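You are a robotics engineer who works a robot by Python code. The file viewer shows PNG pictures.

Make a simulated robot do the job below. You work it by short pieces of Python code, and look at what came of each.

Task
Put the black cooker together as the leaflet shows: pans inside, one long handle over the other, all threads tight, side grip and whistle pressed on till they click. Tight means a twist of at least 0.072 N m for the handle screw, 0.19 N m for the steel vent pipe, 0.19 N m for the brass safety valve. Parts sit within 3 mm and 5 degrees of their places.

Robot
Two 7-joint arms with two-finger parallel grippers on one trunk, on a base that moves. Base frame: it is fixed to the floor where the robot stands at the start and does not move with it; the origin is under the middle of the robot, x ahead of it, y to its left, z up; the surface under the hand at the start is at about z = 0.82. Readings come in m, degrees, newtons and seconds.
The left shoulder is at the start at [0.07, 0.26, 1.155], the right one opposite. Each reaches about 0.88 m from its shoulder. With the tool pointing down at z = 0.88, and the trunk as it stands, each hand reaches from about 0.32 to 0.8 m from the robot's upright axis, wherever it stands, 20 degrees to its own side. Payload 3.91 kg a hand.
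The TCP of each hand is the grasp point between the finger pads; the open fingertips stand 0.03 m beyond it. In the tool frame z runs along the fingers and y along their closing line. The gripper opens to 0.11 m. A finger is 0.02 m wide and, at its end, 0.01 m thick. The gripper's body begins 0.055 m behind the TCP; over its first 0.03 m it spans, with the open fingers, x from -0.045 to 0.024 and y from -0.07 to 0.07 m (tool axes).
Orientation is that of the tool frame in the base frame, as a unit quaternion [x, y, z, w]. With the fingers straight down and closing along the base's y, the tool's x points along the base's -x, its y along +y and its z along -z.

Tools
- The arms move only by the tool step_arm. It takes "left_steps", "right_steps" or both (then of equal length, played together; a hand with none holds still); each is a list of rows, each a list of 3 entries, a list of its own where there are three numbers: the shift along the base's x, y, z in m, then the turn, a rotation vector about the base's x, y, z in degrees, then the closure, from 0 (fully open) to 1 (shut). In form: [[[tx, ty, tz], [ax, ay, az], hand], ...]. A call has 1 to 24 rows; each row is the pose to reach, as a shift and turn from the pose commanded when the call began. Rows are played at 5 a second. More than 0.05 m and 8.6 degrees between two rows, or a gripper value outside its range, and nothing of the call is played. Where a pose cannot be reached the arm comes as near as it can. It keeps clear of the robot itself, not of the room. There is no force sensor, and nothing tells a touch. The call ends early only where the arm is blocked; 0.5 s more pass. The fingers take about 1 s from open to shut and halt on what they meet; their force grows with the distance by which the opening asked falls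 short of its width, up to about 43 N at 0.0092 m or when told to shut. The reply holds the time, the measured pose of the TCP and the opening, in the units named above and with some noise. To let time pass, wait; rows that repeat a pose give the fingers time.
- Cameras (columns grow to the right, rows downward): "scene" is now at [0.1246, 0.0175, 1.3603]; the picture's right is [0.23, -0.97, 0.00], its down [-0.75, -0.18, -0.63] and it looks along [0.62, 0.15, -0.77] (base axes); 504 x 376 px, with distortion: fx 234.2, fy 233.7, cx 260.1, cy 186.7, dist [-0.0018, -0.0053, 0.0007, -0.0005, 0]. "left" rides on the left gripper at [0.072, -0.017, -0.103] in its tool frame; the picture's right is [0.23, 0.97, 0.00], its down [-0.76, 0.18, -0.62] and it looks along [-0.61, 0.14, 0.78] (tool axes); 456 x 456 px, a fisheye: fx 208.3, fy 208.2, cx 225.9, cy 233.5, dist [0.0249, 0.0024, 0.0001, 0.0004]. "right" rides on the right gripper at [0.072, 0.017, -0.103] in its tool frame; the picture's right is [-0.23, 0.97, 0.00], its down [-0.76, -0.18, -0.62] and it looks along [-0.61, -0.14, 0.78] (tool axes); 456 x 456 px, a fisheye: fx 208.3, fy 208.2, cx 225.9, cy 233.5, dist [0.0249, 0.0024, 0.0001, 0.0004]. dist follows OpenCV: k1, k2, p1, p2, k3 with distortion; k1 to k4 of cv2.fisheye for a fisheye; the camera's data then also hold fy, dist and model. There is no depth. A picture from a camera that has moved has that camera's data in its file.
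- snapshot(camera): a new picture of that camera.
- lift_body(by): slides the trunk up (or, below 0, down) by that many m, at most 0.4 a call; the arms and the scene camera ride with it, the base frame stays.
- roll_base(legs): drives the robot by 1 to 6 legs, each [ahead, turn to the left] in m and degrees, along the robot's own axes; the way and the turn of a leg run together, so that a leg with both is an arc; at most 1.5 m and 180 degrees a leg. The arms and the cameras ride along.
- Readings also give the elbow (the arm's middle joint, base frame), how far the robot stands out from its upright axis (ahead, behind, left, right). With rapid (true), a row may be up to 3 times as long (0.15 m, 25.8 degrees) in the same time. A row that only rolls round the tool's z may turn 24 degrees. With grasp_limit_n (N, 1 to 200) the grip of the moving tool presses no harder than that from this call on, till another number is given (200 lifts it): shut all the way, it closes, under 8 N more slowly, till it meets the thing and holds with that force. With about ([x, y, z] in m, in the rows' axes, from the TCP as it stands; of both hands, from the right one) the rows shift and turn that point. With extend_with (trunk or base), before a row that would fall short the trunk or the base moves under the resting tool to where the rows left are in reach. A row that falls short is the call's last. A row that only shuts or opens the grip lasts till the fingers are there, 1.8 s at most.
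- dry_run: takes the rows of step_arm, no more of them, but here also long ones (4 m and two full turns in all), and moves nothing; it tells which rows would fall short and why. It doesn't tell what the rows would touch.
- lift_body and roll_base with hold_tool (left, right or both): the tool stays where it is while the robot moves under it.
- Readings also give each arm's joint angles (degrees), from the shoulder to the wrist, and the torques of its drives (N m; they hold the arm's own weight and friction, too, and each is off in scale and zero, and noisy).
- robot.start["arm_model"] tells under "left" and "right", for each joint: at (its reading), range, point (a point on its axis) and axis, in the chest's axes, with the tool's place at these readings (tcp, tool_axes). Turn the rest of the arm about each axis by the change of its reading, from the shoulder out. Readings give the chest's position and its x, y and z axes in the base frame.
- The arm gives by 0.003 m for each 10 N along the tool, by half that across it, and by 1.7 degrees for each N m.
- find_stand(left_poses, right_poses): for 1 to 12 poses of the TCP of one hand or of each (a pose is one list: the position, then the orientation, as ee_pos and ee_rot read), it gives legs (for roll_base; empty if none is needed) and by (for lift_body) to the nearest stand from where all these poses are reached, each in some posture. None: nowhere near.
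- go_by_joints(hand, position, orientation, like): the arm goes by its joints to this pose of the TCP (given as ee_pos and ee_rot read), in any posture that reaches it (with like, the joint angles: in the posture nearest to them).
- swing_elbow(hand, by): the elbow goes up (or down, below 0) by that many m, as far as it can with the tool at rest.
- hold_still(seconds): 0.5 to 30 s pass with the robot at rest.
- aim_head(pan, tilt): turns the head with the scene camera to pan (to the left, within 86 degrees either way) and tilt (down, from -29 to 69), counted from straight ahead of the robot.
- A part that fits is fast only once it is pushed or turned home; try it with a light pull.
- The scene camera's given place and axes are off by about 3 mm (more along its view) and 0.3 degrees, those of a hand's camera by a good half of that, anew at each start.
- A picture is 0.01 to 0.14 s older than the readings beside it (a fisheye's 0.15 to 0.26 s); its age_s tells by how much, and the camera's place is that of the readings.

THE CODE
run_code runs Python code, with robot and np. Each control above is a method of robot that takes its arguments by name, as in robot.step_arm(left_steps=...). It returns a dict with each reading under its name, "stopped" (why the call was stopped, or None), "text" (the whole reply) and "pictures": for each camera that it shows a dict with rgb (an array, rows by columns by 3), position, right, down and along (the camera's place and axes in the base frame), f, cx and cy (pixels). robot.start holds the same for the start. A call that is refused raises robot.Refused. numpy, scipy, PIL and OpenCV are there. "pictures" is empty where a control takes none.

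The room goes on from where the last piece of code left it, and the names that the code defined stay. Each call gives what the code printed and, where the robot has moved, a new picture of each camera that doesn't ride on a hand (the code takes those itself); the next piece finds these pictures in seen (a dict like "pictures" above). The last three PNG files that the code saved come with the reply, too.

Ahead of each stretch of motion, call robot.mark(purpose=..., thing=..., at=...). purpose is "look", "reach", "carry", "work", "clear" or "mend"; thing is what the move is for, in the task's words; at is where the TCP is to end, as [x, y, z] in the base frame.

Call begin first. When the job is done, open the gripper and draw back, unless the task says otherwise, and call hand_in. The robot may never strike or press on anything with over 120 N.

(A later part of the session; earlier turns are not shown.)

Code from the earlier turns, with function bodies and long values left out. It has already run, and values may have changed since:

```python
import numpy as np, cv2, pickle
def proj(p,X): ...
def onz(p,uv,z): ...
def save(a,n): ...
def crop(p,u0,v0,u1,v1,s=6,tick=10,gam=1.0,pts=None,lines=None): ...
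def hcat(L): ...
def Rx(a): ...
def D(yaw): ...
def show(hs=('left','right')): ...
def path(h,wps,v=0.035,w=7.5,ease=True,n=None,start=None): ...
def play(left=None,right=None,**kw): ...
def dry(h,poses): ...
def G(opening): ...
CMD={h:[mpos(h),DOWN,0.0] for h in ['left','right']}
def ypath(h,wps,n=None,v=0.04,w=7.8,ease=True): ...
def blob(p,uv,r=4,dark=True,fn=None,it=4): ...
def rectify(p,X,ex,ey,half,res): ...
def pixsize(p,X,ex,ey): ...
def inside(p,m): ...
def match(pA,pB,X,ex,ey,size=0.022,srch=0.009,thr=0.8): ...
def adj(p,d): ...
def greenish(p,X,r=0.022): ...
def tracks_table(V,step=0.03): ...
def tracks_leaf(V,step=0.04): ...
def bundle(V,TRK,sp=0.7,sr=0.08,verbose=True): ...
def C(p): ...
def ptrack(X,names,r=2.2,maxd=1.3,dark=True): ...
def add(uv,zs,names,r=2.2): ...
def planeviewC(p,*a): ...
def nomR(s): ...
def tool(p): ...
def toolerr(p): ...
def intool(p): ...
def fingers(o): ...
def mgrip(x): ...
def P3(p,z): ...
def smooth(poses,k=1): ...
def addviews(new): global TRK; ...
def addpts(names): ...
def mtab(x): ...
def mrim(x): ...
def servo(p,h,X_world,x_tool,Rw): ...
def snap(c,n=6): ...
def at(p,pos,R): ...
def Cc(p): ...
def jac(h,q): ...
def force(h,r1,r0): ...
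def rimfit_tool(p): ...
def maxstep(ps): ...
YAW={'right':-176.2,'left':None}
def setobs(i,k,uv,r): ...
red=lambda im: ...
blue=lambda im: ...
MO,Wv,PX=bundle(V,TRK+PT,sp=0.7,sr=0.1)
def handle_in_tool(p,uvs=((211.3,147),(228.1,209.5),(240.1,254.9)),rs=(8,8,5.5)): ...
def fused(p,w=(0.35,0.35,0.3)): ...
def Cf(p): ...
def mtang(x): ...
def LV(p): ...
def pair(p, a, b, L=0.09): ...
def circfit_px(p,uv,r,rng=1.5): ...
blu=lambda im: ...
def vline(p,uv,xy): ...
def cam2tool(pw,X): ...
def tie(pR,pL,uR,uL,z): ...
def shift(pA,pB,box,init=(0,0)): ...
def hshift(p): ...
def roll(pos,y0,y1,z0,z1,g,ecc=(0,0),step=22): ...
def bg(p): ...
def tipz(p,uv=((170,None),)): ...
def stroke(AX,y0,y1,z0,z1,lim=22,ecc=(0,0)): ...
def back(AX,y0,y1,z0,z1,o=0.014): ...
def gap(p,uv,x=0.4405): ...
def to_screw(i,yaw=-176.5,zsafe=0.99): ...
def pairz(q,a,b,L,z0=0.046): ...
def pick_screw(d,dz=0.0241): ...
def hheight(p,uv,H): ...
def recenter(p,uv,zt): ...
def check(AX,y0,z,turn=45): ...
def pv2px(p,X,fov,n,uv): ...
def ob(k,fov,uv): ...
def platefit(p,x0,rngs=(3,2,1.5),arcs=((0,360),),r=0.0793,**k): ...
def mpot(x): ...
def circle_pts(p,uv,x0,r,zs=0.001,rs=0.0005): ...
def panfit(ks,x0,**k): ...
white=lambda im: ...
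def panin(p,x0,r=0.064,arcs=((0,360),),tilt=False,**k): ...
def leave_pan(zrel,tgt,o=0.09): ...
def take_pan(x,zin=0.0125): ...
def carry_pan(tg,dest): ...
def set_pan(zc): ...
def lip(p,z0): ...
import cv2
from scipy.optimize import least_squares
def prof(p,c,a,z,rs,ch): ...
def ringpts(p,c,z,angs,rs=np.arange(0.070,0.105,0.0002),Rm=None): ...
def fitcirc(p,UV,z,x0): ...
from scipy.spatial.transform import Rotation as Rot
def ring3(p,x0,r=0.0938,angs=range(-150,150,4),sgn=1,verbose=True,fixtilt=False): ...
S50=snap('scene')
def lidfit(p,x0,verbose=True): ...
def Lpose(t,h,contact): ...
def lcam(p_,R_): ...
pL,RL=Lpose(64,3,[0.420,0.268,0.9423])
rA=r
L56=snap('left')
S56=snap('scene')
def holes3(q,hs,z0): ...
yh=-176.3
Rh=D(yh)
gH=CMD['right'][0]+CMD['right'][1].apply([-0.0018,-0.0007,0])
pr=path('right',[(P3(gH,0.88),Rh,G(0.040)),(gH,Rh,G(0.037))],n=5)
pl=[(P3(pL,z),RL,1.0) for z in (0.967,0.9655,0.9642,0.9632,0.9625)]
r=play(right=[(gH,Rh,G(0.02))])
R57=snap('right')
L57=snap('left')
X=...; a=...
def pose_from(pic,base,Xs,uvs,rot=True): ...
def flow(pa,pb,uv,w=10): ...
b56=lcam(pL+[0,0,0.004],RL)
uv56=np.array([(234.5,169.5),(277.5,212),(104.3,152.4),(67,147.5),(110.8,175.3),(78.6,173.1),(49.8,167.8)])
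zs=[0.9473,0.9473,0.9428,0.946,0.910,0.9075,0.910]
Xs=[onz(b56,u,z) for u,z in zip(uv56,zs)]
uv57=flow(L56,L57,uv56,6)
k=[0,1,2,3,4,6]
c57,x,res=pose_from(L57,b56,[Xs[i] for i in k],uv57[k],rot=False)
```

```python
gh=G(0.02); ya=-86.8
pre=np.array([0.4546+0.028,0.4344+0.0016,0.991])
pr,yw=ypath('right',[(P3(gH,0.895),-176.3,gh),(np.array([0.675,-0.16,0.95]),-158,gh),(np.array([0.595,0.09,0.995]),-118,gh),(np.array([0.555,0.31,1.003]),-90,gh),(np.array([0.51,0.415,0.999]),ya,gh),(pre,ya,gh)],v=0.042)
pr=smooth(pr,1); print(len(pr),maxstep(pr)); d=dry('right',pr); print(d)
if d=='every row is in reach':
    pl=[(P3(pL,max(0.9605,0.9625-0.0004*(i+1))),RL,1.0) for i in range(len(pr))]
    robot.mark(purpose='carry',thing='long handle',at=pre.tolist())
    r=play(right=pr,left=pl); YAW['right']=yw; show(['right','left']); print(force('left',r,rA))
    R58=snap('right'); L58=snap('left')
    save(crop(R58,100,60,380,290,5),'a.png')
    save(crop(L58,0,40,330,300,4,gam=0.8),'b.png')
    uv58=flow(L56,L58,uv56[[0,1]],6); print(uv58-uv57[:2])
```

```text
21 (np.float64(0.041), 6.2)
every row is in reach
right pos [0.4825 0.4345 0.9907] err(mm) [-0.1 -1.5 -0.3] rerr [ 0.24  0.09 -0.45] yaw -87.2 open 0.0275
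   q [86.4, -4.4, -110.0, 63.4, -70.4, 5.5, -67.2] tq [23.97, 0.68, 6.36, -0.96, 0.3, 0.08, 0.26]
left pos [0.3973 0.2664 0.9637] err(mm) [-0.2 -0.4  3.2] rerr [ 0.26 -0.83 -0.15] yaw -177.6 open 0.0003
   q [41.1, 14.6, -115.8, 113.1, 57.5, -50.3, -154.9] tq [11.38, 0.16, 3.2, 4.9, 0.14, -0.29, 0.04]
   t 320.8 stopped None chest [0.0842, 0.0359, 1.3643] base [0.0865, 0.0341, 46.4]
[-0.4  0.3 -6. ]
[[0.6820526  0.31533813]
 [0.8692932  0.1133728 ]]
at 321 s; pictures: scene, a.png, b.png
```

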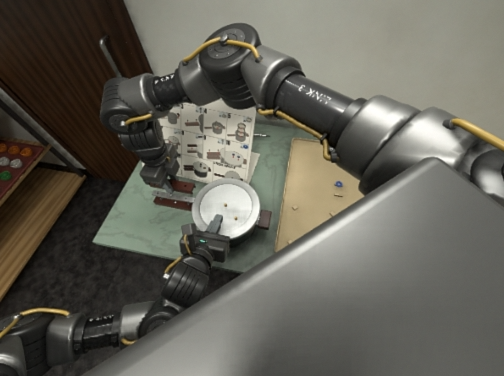

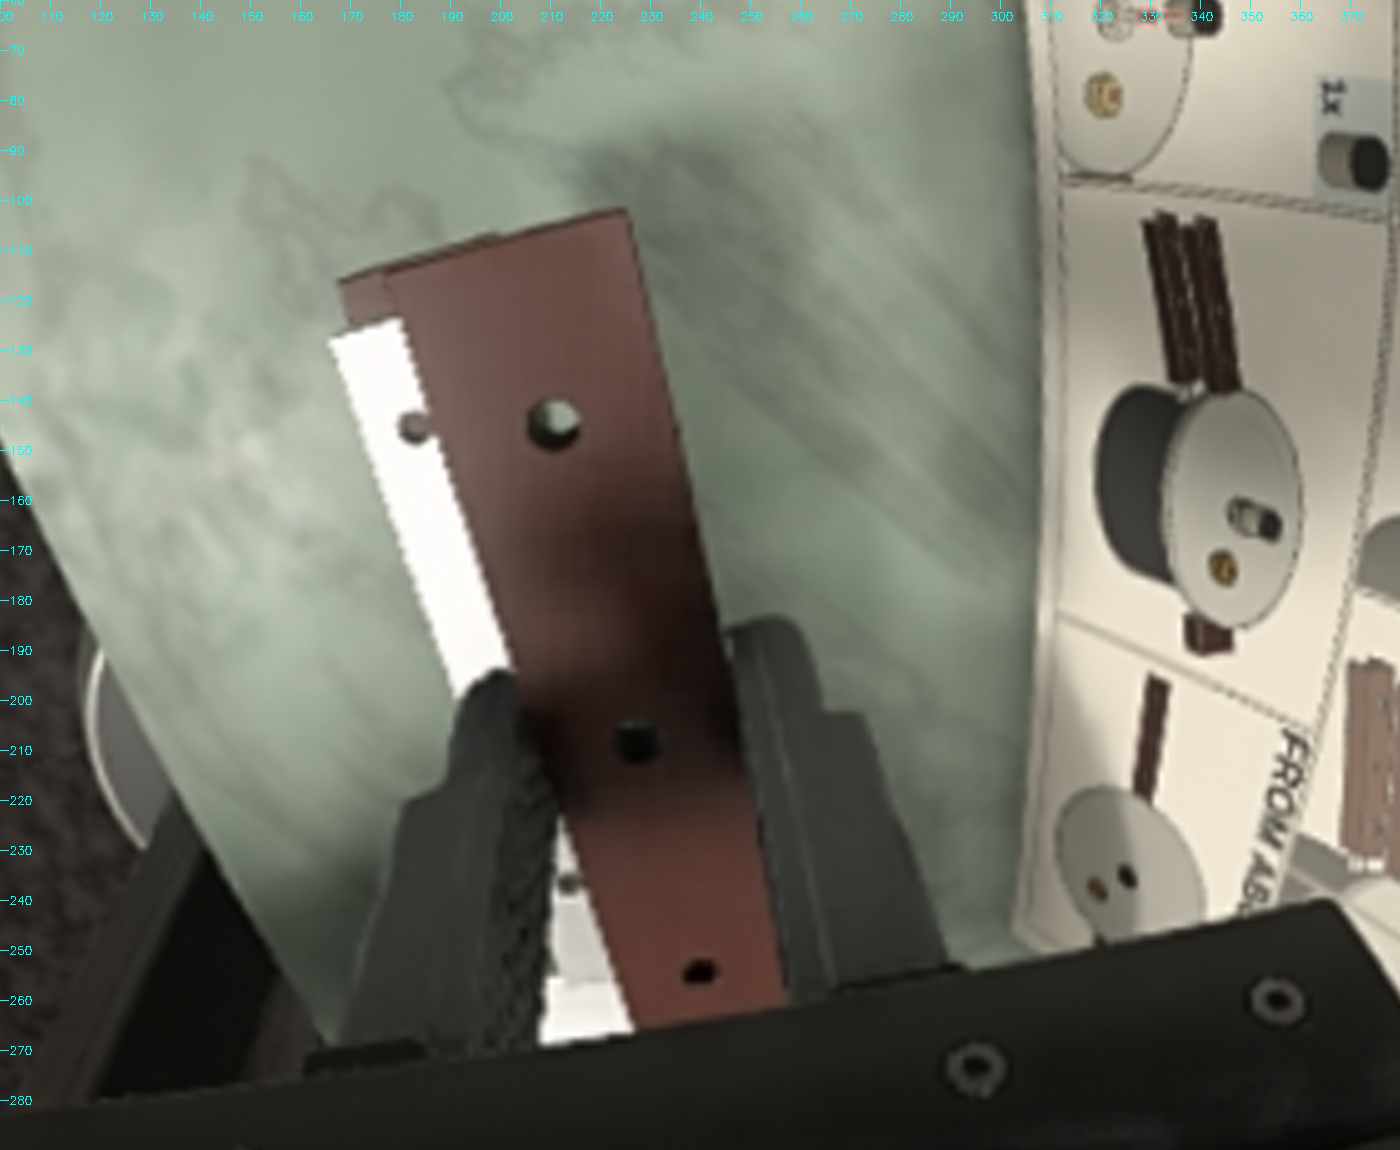

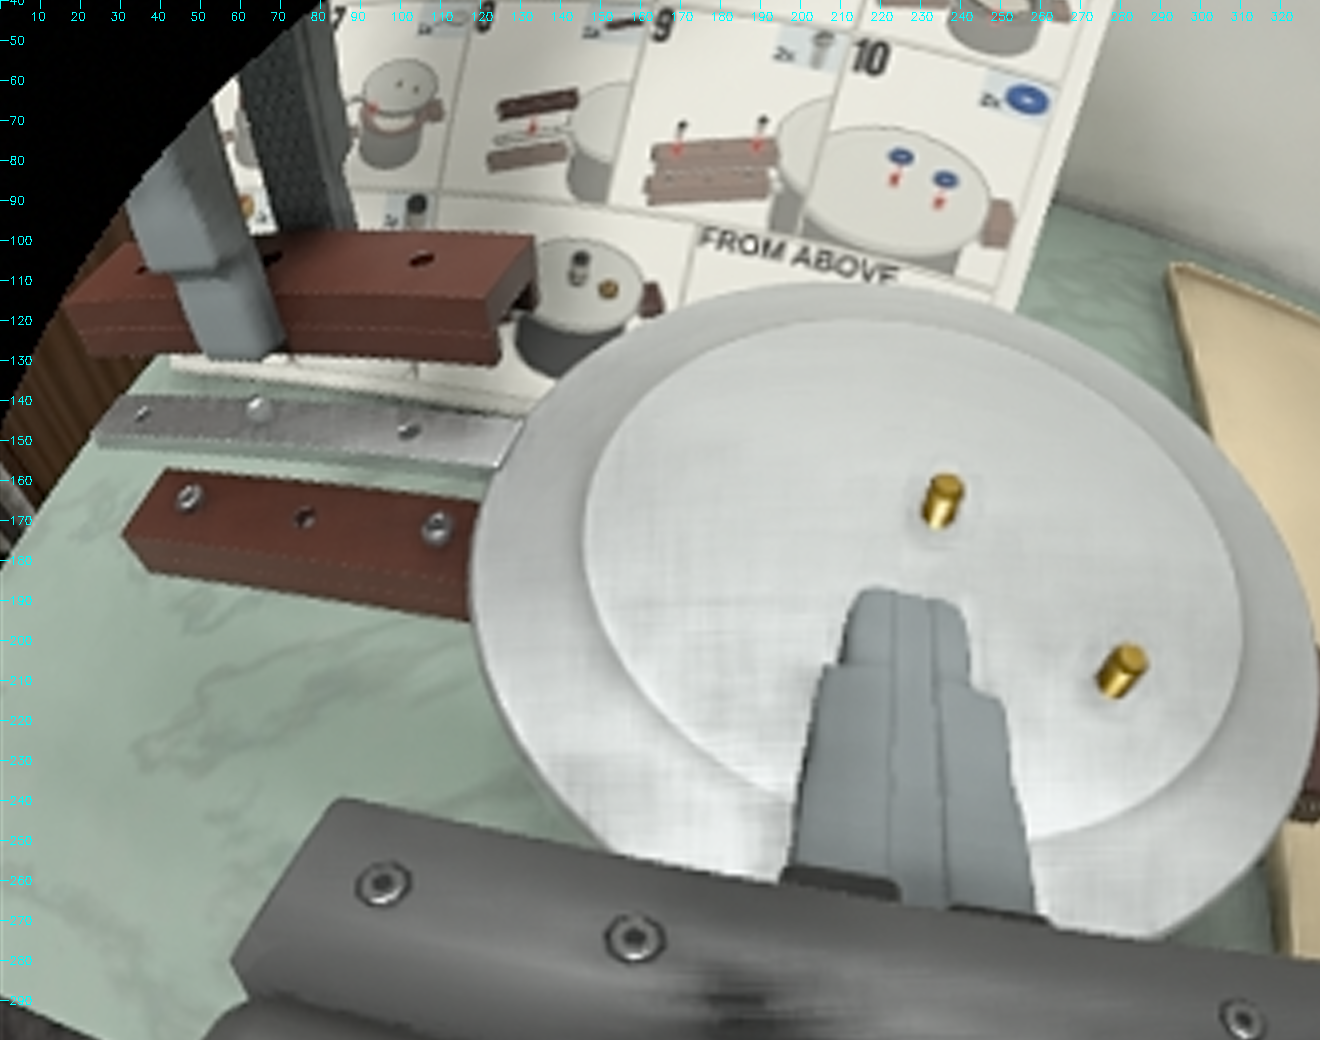

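```python
q=intool(R58)
Xh,a=holes3(q,[blob(R58,uv,r=rr) for uv,rr in zip(((211.3,147),(228.1,209.5),(240.1,254.9)),(8,8,5.5))],0.016); print(np.round(Xh,4),a)
save(hcat([crop(R58,170,133,196,159,20,tick=2),crop(R58,201,224,227,250,20,tick=2)]),'a.png')
to=blob(R58,(182.7,145.5),r=3.2); ti=blob(R58,(213.7,236.8),r=2.5); print(to,ti)
for uo,ui in ((to,ti),((182.9,145.4),(213.8,236.7))):
    Xt,at=holes3(q,[uo,uo,ui],0.048); print(np.round(Xt,4),at)
```

```text
[[ 0.0445 -0.0009  0.0165]
 [-0.0007 -0.0006  0.0165]
 [-0.0455 -0.0003  0.0165]] -0.39154142550109405
[181.77038835 147.02272541] [213.3217327  236.96035807]
[[ 0.0421 -0.0255  0.0488]
 [ 0.0421 -0.0255  0.0488]
 [-0.0478 -0.025   0.0488]] -0.3255224708838014
[[ 0.0434 -0.0239  0.0475]
 [ 0.0434 -0.0239  0.0475]
 [-0.0466 -0.0241  0.0475]] 0.11463562993636496
at 321 s; pictures: a.png
```

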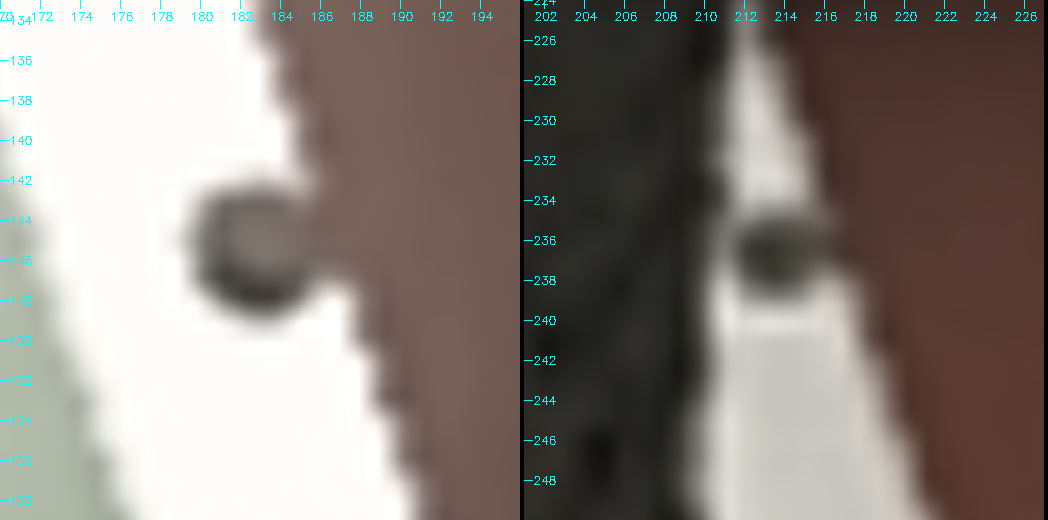

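```python
print('lower handle corner',np.round(onz(q,(167.6,116.3),0.083),4),'tang corner',np.round(onz(q,(165.8,127.7),0.0475),4))
print('tang edge',[np.round(onz(q,u,0.0475),4) for u in ((172.6,146),(191,199))])
S58=snap('scene')
def wflow(pa,pb,X,w=5):
    ua=proj(pa,np.array(X)); return flow(pa,pb,ua,w)-ua
pts_s=np.array([(156,203),(160,198),(268,213),(266,226),(338,184),(296,209),(140,110),(240,100),(100,240)],float)
for a_,b_ in ((S50,S56),(S56,S58),(S50,S58)): print(np.round(flow(a_,b_,pts_s,4)-pts_s,2).tolist())
pl_=np.array([(225,79),(256,65),(187,75),(295,110),(60,210),(35,172),(109,171),(235,163),(280,207),(102,147)],float)
print(np.round(flow(L57,L58,pl_,7)-pl_,2).tolist())
print(np.round(onz(Cf(R58),(183,145.4),0.9428),4),np.round(onz(Cf(R58),(213.6,236.6),0.9428),4),np.round(onz(C(R58),(183,145.4),0.9428),4),np.round(onz(C(R58),(213.6,236.6),0.9428),4))
save(hcat([crop(S50,140,175,200,225,12),crop(S58,140,175,200,225,12)]),'a.png')
```

```text
lower handle corner [ 0.0665 -0.038   0.083 ] tang corner [ 0.0602 -0.032   0.0475]
tang edge [array([ 0.0452, -0.0316,  0.0475]), array([-0.0024, -0.0322,  0.0475])]
[[-0.24, -0.02], [-1.24, 1.82], [-58.88, 20.37], [-0.16, 0.04], [-0.02, -0.19], [0.02, 0.12], [-0.08, -0.02], [-4.38, -0.97], [-0.02, 0.1]]
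[[-0.26, 0.21], [44.12, 25.68], [0.42, -0.84], [0.44, -0.69], [-5.09, 9.48], [0.01, -0.23], [71.78, 70.53], [-272.3, 22.53], [8.28, 1.37]]
[[-0.51, 0.17], [-0.34, 0.51], [0.35, -0.93], [0.24, -0.64], [-14.6, 6.6], [0.03, -0.13], [71.18, 70.06], [-251.74, 14.57], [12.47, 2.29]]
[[0.24, 0.92], [0.18, 0.99], [0.34, 0.83], [0.34, 1.94], [-97.37, -116.23], [0.14, 0.28], [0.79, 0.38], [0.69, 0.27], [0.91, 0.04], [46.03, 5.24]]
Traceback (most recent call last):
  File "code140", line 10, in <module>
    print(np.round(onz(Cf(R58),(183,145.4),0.9428),4),np.round(onz(Cf(R58),(213.6,236.6),0.9428),4),np.round(onz(C(R58),(183,145.4),0.9428),4),np.round(onz(C(R58),(213.6,236.6),0.9428),4))
                       ~~^^^^^
  File "code39", line 5, in Cf
    def Cf(p): return C(fused(p))
                        ~~~~~^^^
  File "code39", line 4, in fused
    Rm=Rot.concatenate([R,p['read'][1],p['cmd'][1]]).mean(weights=[0.45,0.35,0.2]); return at(p,pos,Rm)
                                                                                           ~~^^^^^^^^^^
TypeError: 'numpy.float64' object is not callable
at 321 s; pictures: none, as the robot has not moved
```

```python
import linecache,re
srcs={k:''.join(v[2]) for k,v in linecache.cache.items() if k.startswith('code') and len(v)>2}
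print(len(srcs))
def getdef(name):
    out=None
    for k in sorted(srcs,key=lambda s:int(s[4:])):
        m=re.search(r'^def '+name+r'\(.*?(?=^\S|\Z)',srcs[k],re.S|re.M)
        if m: out=m.group(0)
    return out
for n in ('at','fused','C','Cc','intool','LV','tie','stroke','back','roll','to_screw','pick_screw','recenter','force','servo'):
    print(getdef(n))
bad=[]
for k,s in srcs.items():
    for n in re.findall(r'^def (\w+)\(',s,re.M):
        if not callable(globals().get(n)): bad.append(n)
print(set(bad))
```

```text
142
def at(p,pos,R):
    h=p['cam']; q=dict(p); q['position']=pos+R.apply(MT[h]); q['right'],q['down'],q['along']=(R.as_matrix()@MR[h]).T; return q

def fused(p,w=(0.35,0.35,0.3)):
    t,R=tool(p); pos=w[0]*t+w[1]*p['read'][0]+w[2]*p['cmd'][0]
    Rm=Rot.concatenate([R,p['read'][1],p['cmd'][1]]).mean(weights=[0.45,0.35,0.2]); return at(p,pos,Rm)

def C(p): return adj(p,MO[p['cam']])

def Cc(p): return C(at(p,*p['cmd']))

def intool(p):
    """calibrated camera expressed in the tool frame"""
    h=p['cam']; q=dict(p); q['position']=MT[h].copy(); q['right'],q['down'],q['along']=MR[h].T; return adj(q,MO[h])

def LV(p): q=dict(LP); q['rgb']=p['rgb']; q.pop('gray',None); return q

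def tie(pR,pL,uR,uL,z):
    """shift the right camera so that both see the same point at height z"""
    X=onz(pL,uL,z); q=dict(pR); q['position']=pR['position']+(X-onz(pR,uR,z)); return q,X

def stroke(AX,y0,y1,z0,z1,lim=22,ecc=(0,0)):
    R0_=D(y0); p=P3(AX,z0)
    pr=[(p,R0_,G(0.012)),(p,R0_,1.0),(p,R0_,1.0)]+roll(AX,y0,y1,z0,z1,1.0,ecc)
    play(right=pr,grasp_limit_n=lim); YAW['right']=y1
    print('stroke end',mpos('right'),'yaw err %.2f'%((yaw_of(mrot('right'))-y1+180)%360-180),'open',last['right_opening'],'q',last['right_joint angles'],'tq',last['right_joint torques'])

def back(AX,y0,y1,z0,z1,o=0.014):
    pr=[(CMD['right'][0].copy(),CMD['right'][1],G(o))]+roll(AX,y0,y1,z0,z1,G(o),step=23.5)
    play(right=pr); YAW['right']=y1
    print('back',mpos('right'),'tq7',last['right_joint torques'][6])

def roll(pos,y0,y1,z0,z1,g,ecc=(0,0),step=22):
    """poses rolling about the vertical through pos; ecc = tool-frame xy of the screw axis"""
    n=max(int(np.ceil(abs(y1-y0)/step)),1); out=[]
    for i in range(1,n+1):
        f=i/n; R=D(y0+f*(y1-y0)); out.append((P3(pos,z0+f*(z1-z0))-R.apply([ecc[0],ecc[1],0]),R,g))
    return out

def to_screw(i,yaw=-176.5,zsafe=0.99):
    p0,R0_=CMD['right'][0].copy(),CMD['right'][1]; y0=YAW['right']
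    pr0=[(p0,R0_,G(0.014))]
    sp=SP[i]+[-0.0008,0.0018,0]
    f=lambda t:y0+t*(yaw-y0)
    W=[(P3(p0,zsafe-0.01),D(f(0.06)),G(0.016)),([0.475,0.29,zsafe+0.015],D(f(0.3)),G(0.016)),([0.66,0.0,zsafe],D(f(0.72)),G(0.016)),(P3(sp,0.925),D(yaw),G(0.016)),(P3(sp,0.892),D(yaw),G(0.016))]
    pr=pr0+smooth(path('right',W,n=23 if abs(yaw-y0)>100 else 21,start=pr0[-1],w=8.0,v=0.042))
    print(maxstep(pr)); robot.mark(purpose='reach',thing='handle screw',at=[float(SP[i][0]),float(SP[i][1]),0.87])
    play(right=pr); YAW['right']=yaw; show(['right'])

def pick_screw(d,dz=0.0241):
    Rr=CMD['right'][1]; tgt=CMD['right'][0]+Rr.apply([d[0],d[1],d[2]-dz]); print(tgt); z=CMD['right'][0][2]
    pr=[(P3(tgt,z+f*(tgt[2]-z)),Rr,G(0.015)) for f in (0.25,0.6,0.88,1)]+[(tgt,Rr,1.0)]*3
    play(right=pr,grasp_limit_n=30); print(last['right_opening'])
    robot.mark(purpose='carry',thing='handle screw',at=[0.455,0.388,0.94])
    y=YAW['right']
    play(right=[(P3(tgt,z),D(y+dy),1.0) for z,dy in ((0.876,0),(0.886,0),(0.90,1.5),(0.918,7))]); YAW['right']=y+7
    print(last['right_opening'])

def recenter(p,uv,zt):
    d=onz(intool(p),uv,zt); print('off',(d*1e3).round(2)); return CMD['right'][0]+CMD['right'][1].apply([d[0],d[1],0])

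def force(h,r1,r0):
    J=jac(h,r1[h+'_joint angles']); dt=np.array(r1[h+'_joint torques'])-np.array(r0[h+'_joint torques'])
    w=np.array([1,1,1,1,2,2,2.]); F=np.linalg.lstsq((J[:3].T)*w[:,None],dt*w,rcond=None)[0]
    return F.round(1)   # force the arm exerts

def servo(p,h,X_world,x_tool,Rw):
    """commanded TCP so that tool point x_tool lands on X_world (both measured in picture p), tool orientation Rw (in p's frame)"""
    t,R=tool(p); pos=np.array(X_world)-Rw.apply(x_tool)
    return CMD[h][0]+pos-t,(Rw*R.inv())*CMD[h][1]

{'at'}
at 321 s; pictures: none, as the robot has not moved
```

```python
exec(getdef('at'))
def chk():
    bad=[]
    for k,s in srcs.items():
        for n in re.findall(r'^def (\w+)\(',s,re.M):
            if not callable(globals().get(n)): bad.append(n)
    return set(bad)
for f_ in (Cf,C,Cc): print(np.round(onz(f_(R58),(183,145.4),0.9428),4),np.round(onz(f_(R58),(213.6,236.6),0.9428),4))
save(hcat([crop(S50,140,175,200,225,12),crop(S58,140,175,200,225,12)]),'a.png')
save(crop(L58,10,90,140,180,12,gam=0.8),'b.png')
print(MO)
```

```text
[0.4562 0.4772 0.9428] [0.4603 0.3873 0.9428]
[0.456  0.4769 0.9428] [0.46   0.3873 0.9428]
[0.4562 0.4778 0.9428] [0.4608 0.3877 0.9428]
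{'scene': array([ 0.85757389,  0.45655641,  0.36273656, -0.41923557,  0.03411084,
       -0.10788317]), 'left': array([ 0.82301516,  0.81209581, -0.30922739,  0.15347733,  0.08985299,
        0.0061819 ]), 'right': array([-2.08304238,  0.7937618 , -3.23567892, -0.06597006,  0.11078943,
        0.27184958])}
at 321 s; pictures: a.png, b.png
```

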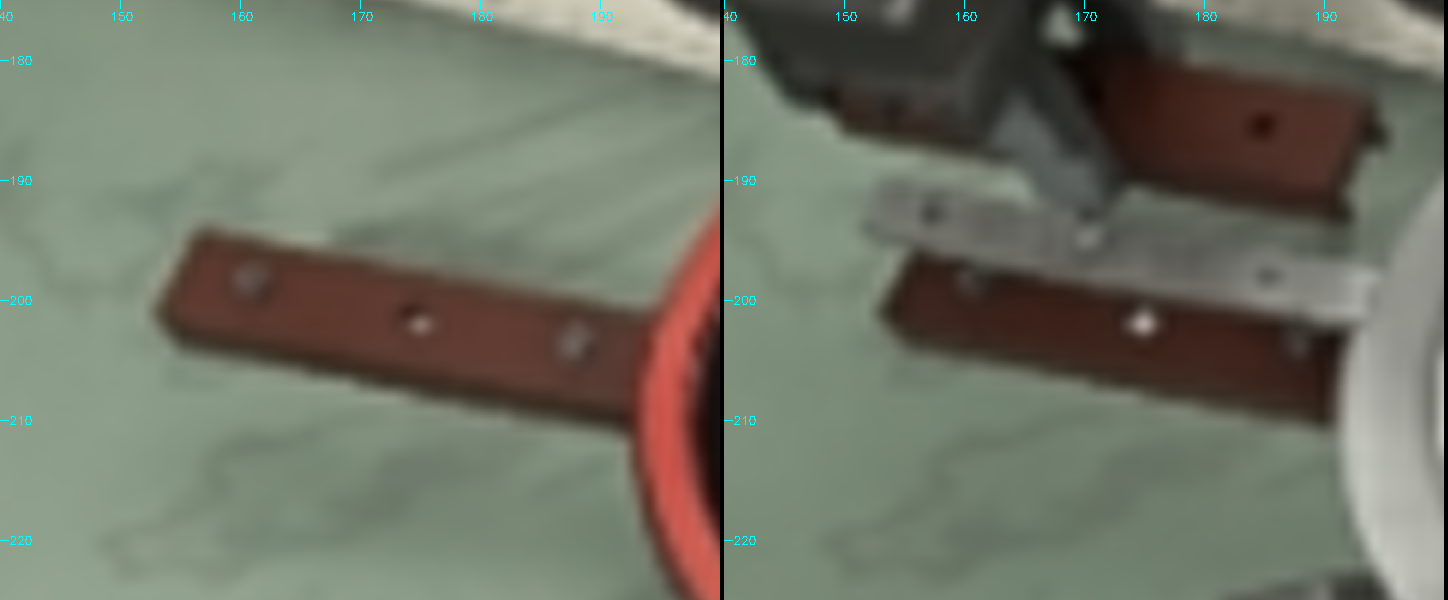

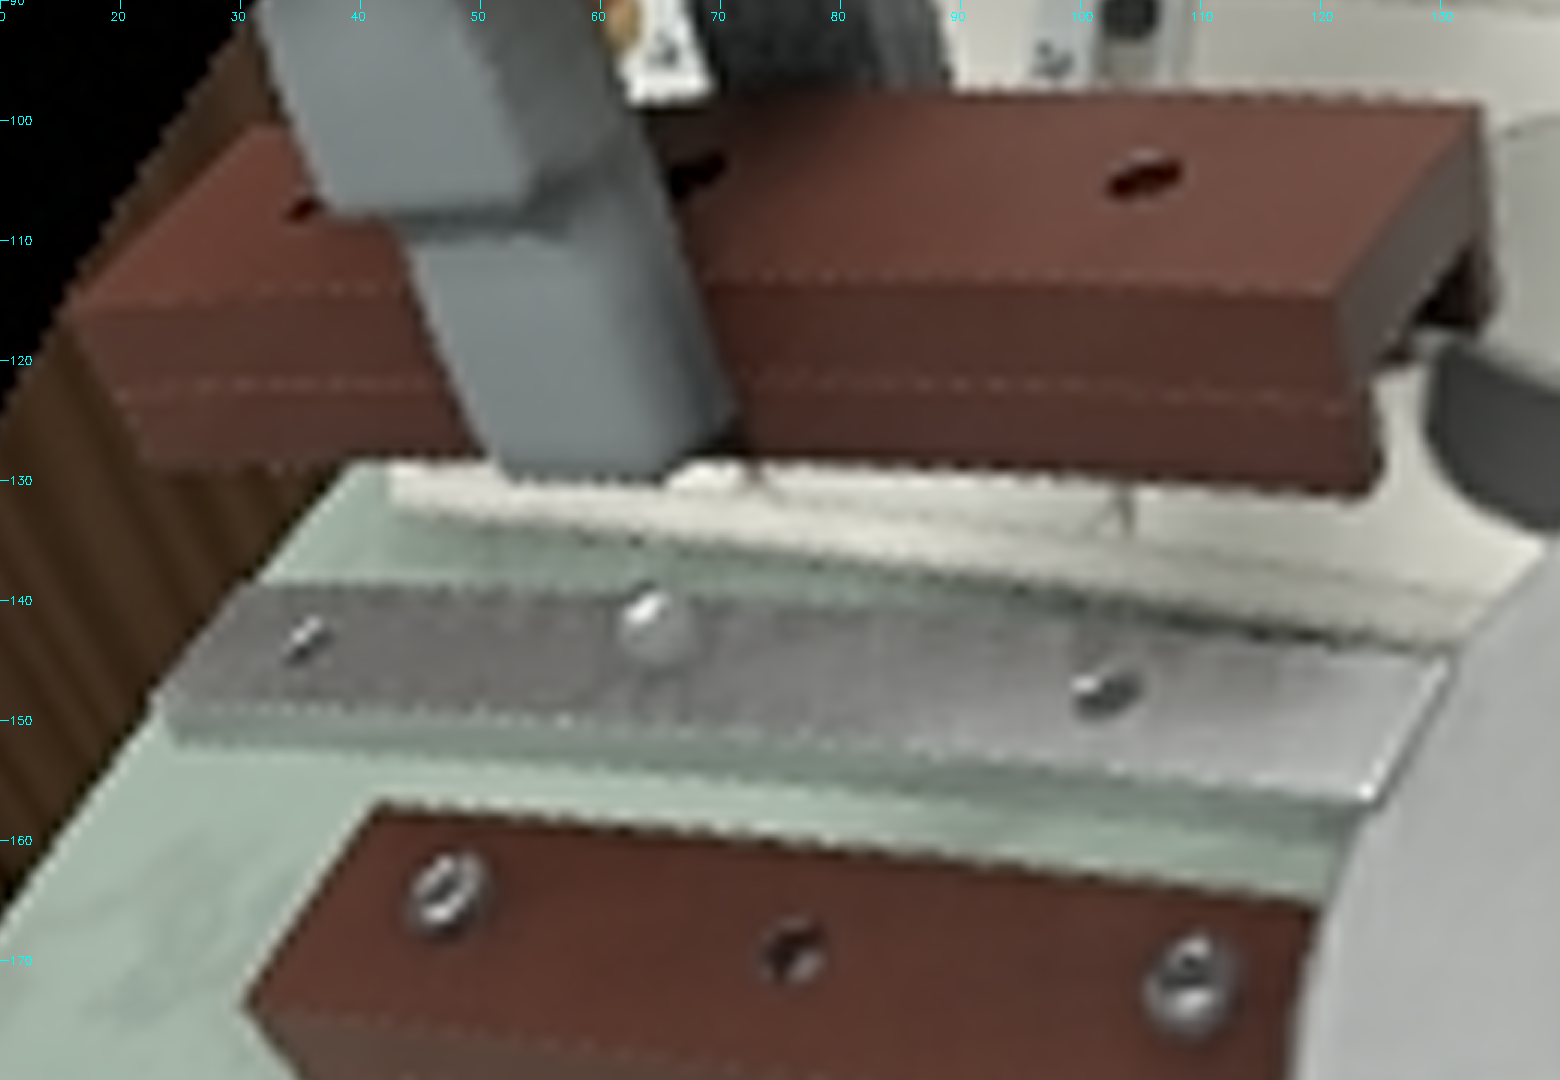

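```python
Ra=CMD['right'][1]
hv2=CMD['right'][0]+Ra.apply([-0.0022,-0.0241,0]); print(hv2)
robot.mark(purpose='carry',thing='long handle',at=P3(hv2,0.9687).tolist())
p0=CMD['right'][0].copy()
pr=[(P3(p0+f*(hv2-p0),z),Ra,gh) for f,z in ((0.3,0.9905),(0.7,0.989),(0.95,0.9865),(1,0.984),(1,0.982))]
r0=play(right=pr); show(['right'])
R59=snap('right'); L59=snap('left')
save(crop(R59,140,80,320,290,5),'a.png')
save(crop(L59,10,90,140,180,12,gam=0.8),'b.png')
```

```text
[0.45866038 0.43245813 0.991     ]
right pos [0.4595 0.4325 0.9821] err(mm) [0.8 0.  0.1] rerr [ 0.16  0.17 -0.45] yaw -87.2 open 0.0275
   q [85.2, -5.5, -109.4, 65.8, -70.5, 3.3, -63.8] tq [23.61, -0.12, 6.07, -1.08, 0.27, 0.08, 0.24]
   t 322.0 stopped None chest [0.0843, 0.0357, 1.3642] base [0.0865, 0.0341, 46.4]
at 322 s; pictures: scene, a.png, b.png
```

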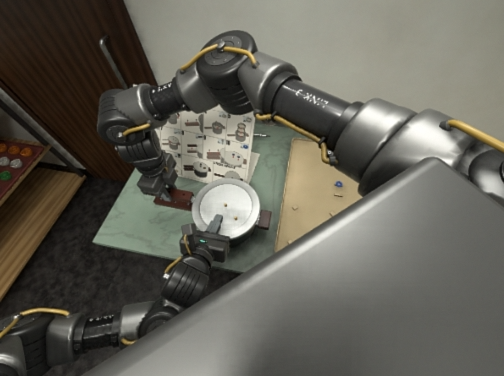

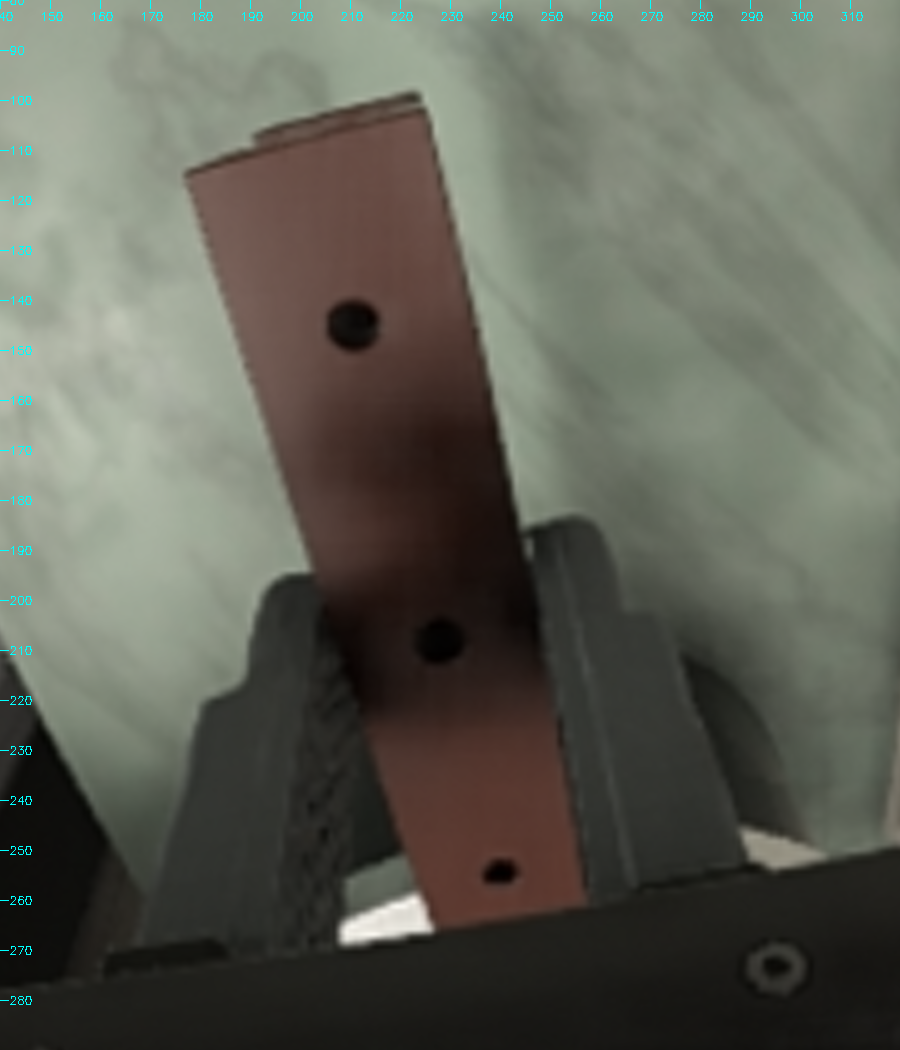

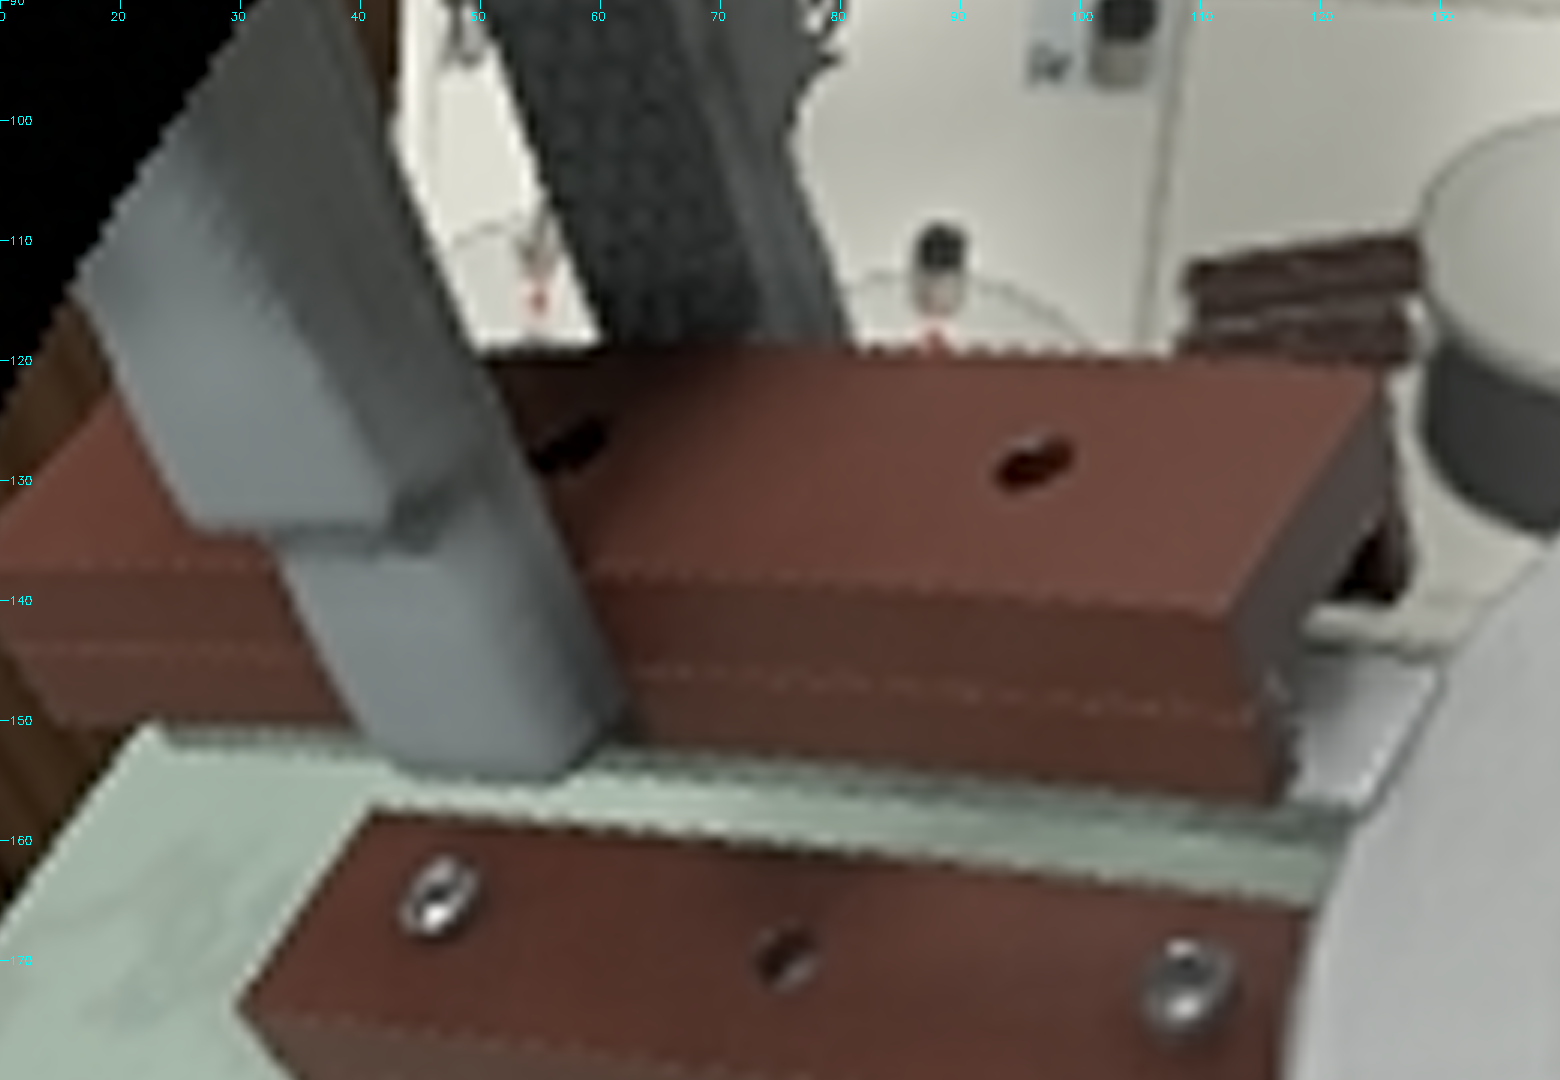

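```python
q=intool(R59)
print(np.round(onz(q,(190.5,107),0.074),4),np.round(onz(q,(223.3,98),0.074),4))
# calibrate left view on the lid (L58)
TO=np.array([0.4530,0.4788,0.9428]);TI=np.array([0.4575,0.3889,0.9428]); dirv=(TO-TI)/0.09; cL=TI-0.125*dirv
ang=np.arctan2(dirv[1],dirv[0])+np.radians(138.9); S2=cL+0.0541*np.array([np.cos(ang),np.sin(ang),0])
Xs=[TO,TI,P3(cL,0.9526),P3(S2,0.9526),P3(TO,0.9105),P3(TI,0.9105),P3((TO+TI)/2,0.9075)]
uvs=[(35.6,143.4),(102.2,147.4),(236.3,161.2),(282.2,203.8),(47.2,164.2),(109.1,171.6),(76.0,169.3)]
b=lcam(P3(pL,0.9635),RL)
LC58,x,res=pose_from(L58,b,Xs,uvs); print(np.round(x[:3]*1000,2),np.round(x[3:],2),res)
trk=np.array([(47,164),(109,171.5),(76,169),(235.5,163.5),(280.5,207),(36,175)],float)
def LV2(p,ref=None,verbose=True):
    ref=ref or LC58
    uv=flow(ref,p,trk,6); d=uv-trk; ok=np.linalg.norm(d-np.median(d,0),axis=1)<0.7
    zs=[0.9105,0.9105,0.9075,0.948,0.948,0.90]
    X=[onz(ref,u,z) for u,z in zip(trk,zs)]
    c,x,res=pose_from(p,ref,[X[i] for i in np.where(ok)[0]],uv[ok]); c.pop('gray',None)
    if verbose: print('shift',np.round(d,2).tolist())
    return c
lv=LV2(L59)
hi_=blob(L59,(96.2,128.5),r=3); print(hi_)
for z in (0.9655,0.9663,0.967): print(z,np.round(onz(lv,hi_,z)-P3(TI,z),4),np.round(onz(lv,(57.2,127.3),z)-P3((TI+TO)/2,z),4))
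```

```text
[ 0.0686 -0.0147  0.074 ] [0.069  0.0129 0.074 ]
[-6.01 -0.59  0.79] [ 0.1  -1.17 -0.23] [-0.06  0.69 -0.1   0.65 -0.39 -0.14  0.32  0.33 -0.34 -0.18  0.31 -0.77
  0.26 -0.71]
shift [[-0.6, 0.55], [-0.54, 0.09], [427.8, 32.09], [-0.41, 0.18], [-0.45, 0.36], [-0.39, 0.32]]
[ 96.11929559 128.85284245]
0.9655 [0.0007 0.0001 0.    ] [0.0011 0.0009 0.    ]
0.9663 [-0.0003 -0.0007  0.    ] [ 0.0002 -0.0003  0.    ]
0.967 [-0.0011 -0.0014  0.    ] [-0.0006 -0.0013  0.    ]
at 322 s; pictures: none, as the robot has not moved
```

```python
hv3=hv2+Ra.apply([0,-0.0006,0])
pr=[(P3(hv3,z),Ra,gh) for z in (0.980,0.9775,0.975,0.9725,0.9703,0.9686)]
r=play(right=pr); show(['right','left']); print(force('right',r,r0),force('left',r,rA))
R60=snap('right'); L60=snap('left')
lv=LV2(L60)
save(crop(R60,140,80,320,290,5),'a.png')
save(crop(lv,10,100,140,190,12,gam=0.8,pts=[P3(TI,0.9528),P3(TO,0.9528),P3((TI+TO)/2,0.9528)]),'b.png')
```

```text
right pos [0.4567 0.4324 0.9676] err(mm) [-1.4 -0.  -1. ] rerr [ 0.32  0.17 -0.28] yaw -87.1 open 0.0275
   q [83.9, -6.0, -110.2, 64.2, -69.4, 2.9, -64.7] tq [23.54, 0.36, 6.22, -0.85, 0.32, 0.08, 0.31]
left pos [0.3972 0.2665 0.9637] err(mm) [-0.3 -0.3  3.2] rerr [ 0.26 -0.83 -0.15] yaw -177.6 open 0.0003
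   q [41.1, 14.6, -115.8, 113.1, 57.5, -50.3, -154.9] tq [11.39, -0.11, 3.5, 4.38, 0.06, -0.29, 0.12]
   t 323.7 stopped None chest [0.0843, 0.0357, 1.3642] base [0.0865, 0.0341, 46.4]
[ 0.2 -0.  -0.1] [ 2.   0.1 -7.4]
shift [[-2.53, 4.57], [7.96, -30.26], [-105.91, -21.37], [-0.4, 0.18], [-0.43, 0.34], [-0.41, 0.27]]
at 324 s; pictures: scene, a.png, b.png
```

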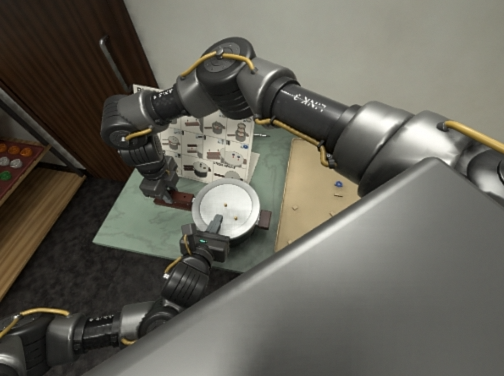

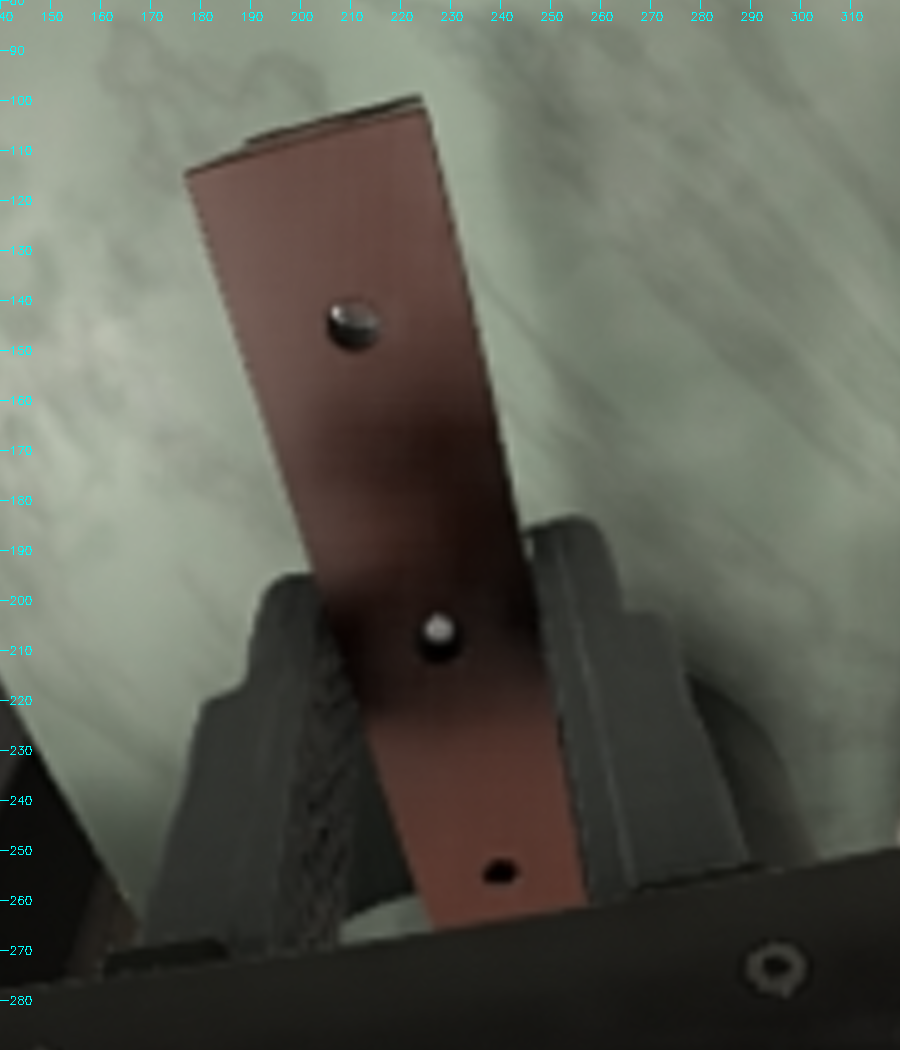

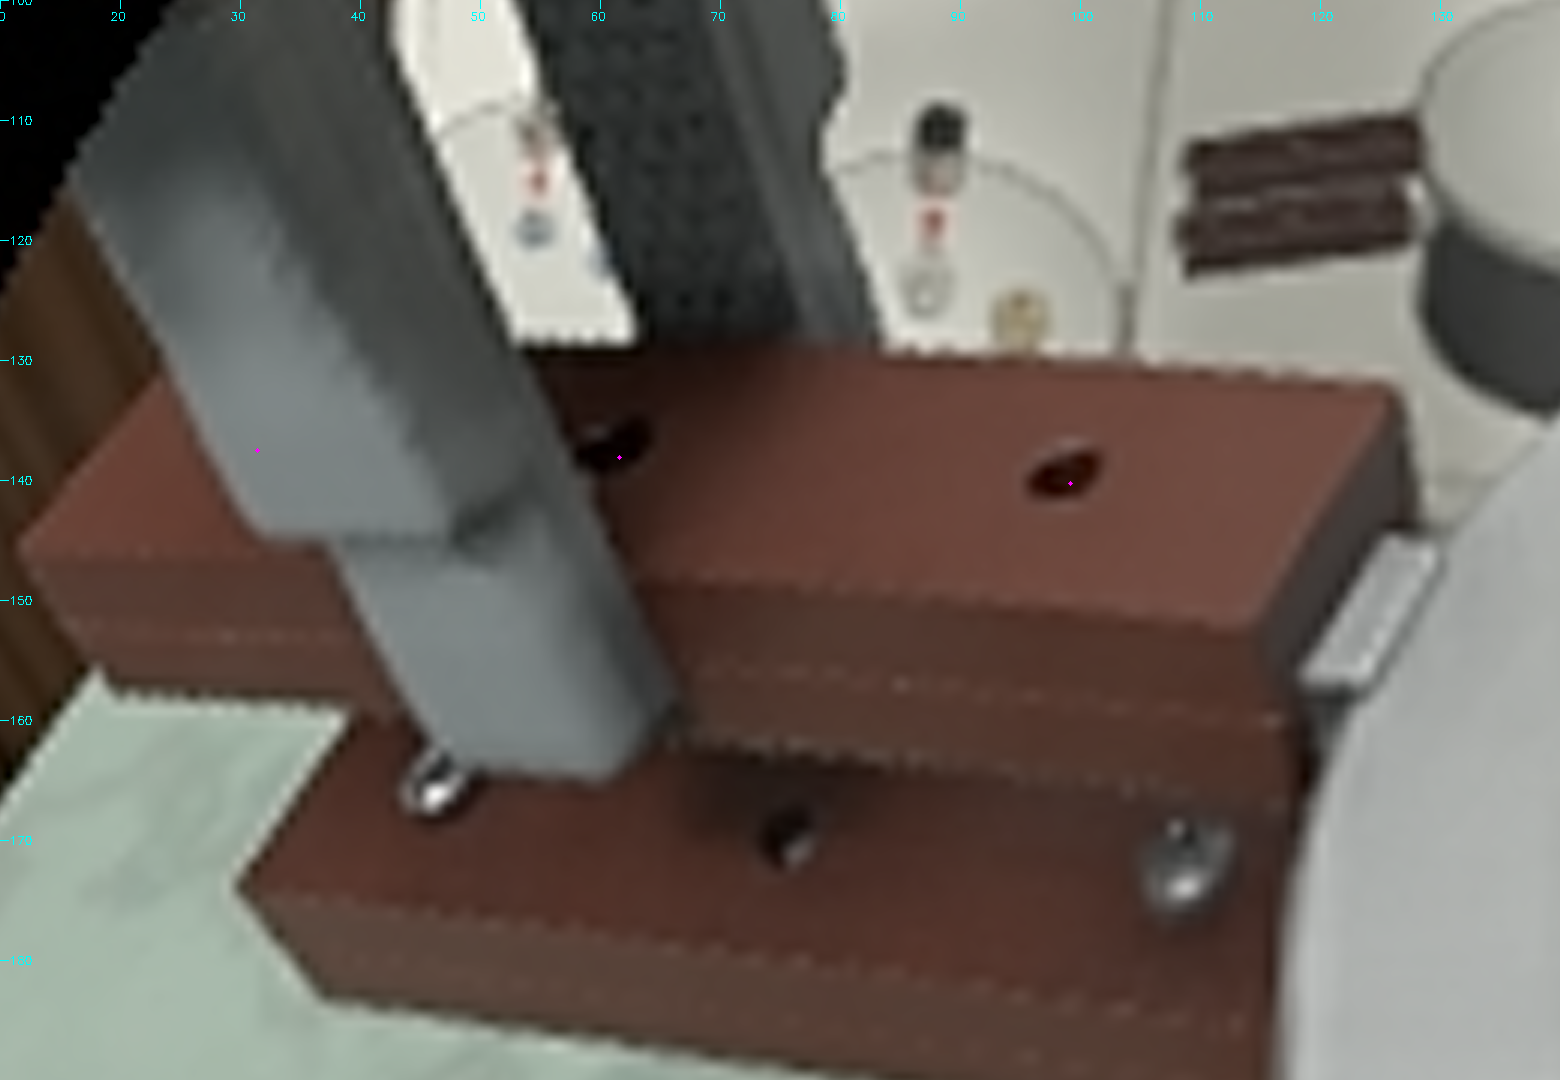

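```python
pz=P3(hv3,0.9677)
r=play(right=[(pz,Ra,gh)]); print(force('right',r,r0))
robot.mark(purpose='clear',thing='long handle',at=P3(hv3,0.998).tolist())
r=play(right=[(pz,Ra,G(0.038)),(P3(pz,0.978),Ra,G(0.04)),(P3(pz,0.991),Ra,G(0.04)),(P3(pz+[0.003,-0.003,0],0.998),Ra,G(0.036))]); show(['right'])
R61=snap('right'); L61=snap('left')
trk=np.array([(235.5,163.5),(280.5,207),(36,175),(80,186),(225,79),(256,65)],float)
def LV2(p,ref=None,verbose=True):
    ref=ref or LC58
    uv=flow(ref,p,trk[:3],6); d=uv-trk[:3]; ok=np.linalg.norm(d-np.median(d,0),axis=1)<0.8
    X=[onz(ref,u,z) for u,z in zip(trk[:3],[0.948,0.948,0.90])]
    c,x,res=pose_from(p,ref,[X[i] for i in np.where(ok)[0]],uv[ok]); c.pop('gray',None)
    if verbose: print('shift',np.round(d,2).tolist())
    return c
lv=LV2(L61)
save(crop(R61,140,80,320,290,5),'a.png')
save(crop(lv,10,100,140,190,12,gam=0.8,pts=[P3(TI,0.9528),P3(TO,0.9528),P3((TI+TO)/2,0.9528)]),'b.png')
```

```text
[ 0.1 -0.6 -2.7]
right pos [0.4619 0.4293 0.9988] err(mm) [ 0.8 -0.1  0.8] rerr [ 0.25 -0.07 -0.45] yaw -87.2 open 0.0358
   q [86.7, -4.5, -108.3, 68.2, -71.9, 3.4, -62.8] tq [24.05, 0.29, 6.4, -0.76, 0.12, 0.23, 0.28]
   t 325.9 stopped None chest [0.0843, 0.0357, 1.3642] base [0.0865, 0.0341, 46.4]
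shift [[-0.5, 0.13], [-0.51, 0.33], [-0.52, 0.34]]
at 326 s; pictures: scene, a.png, b.png
```

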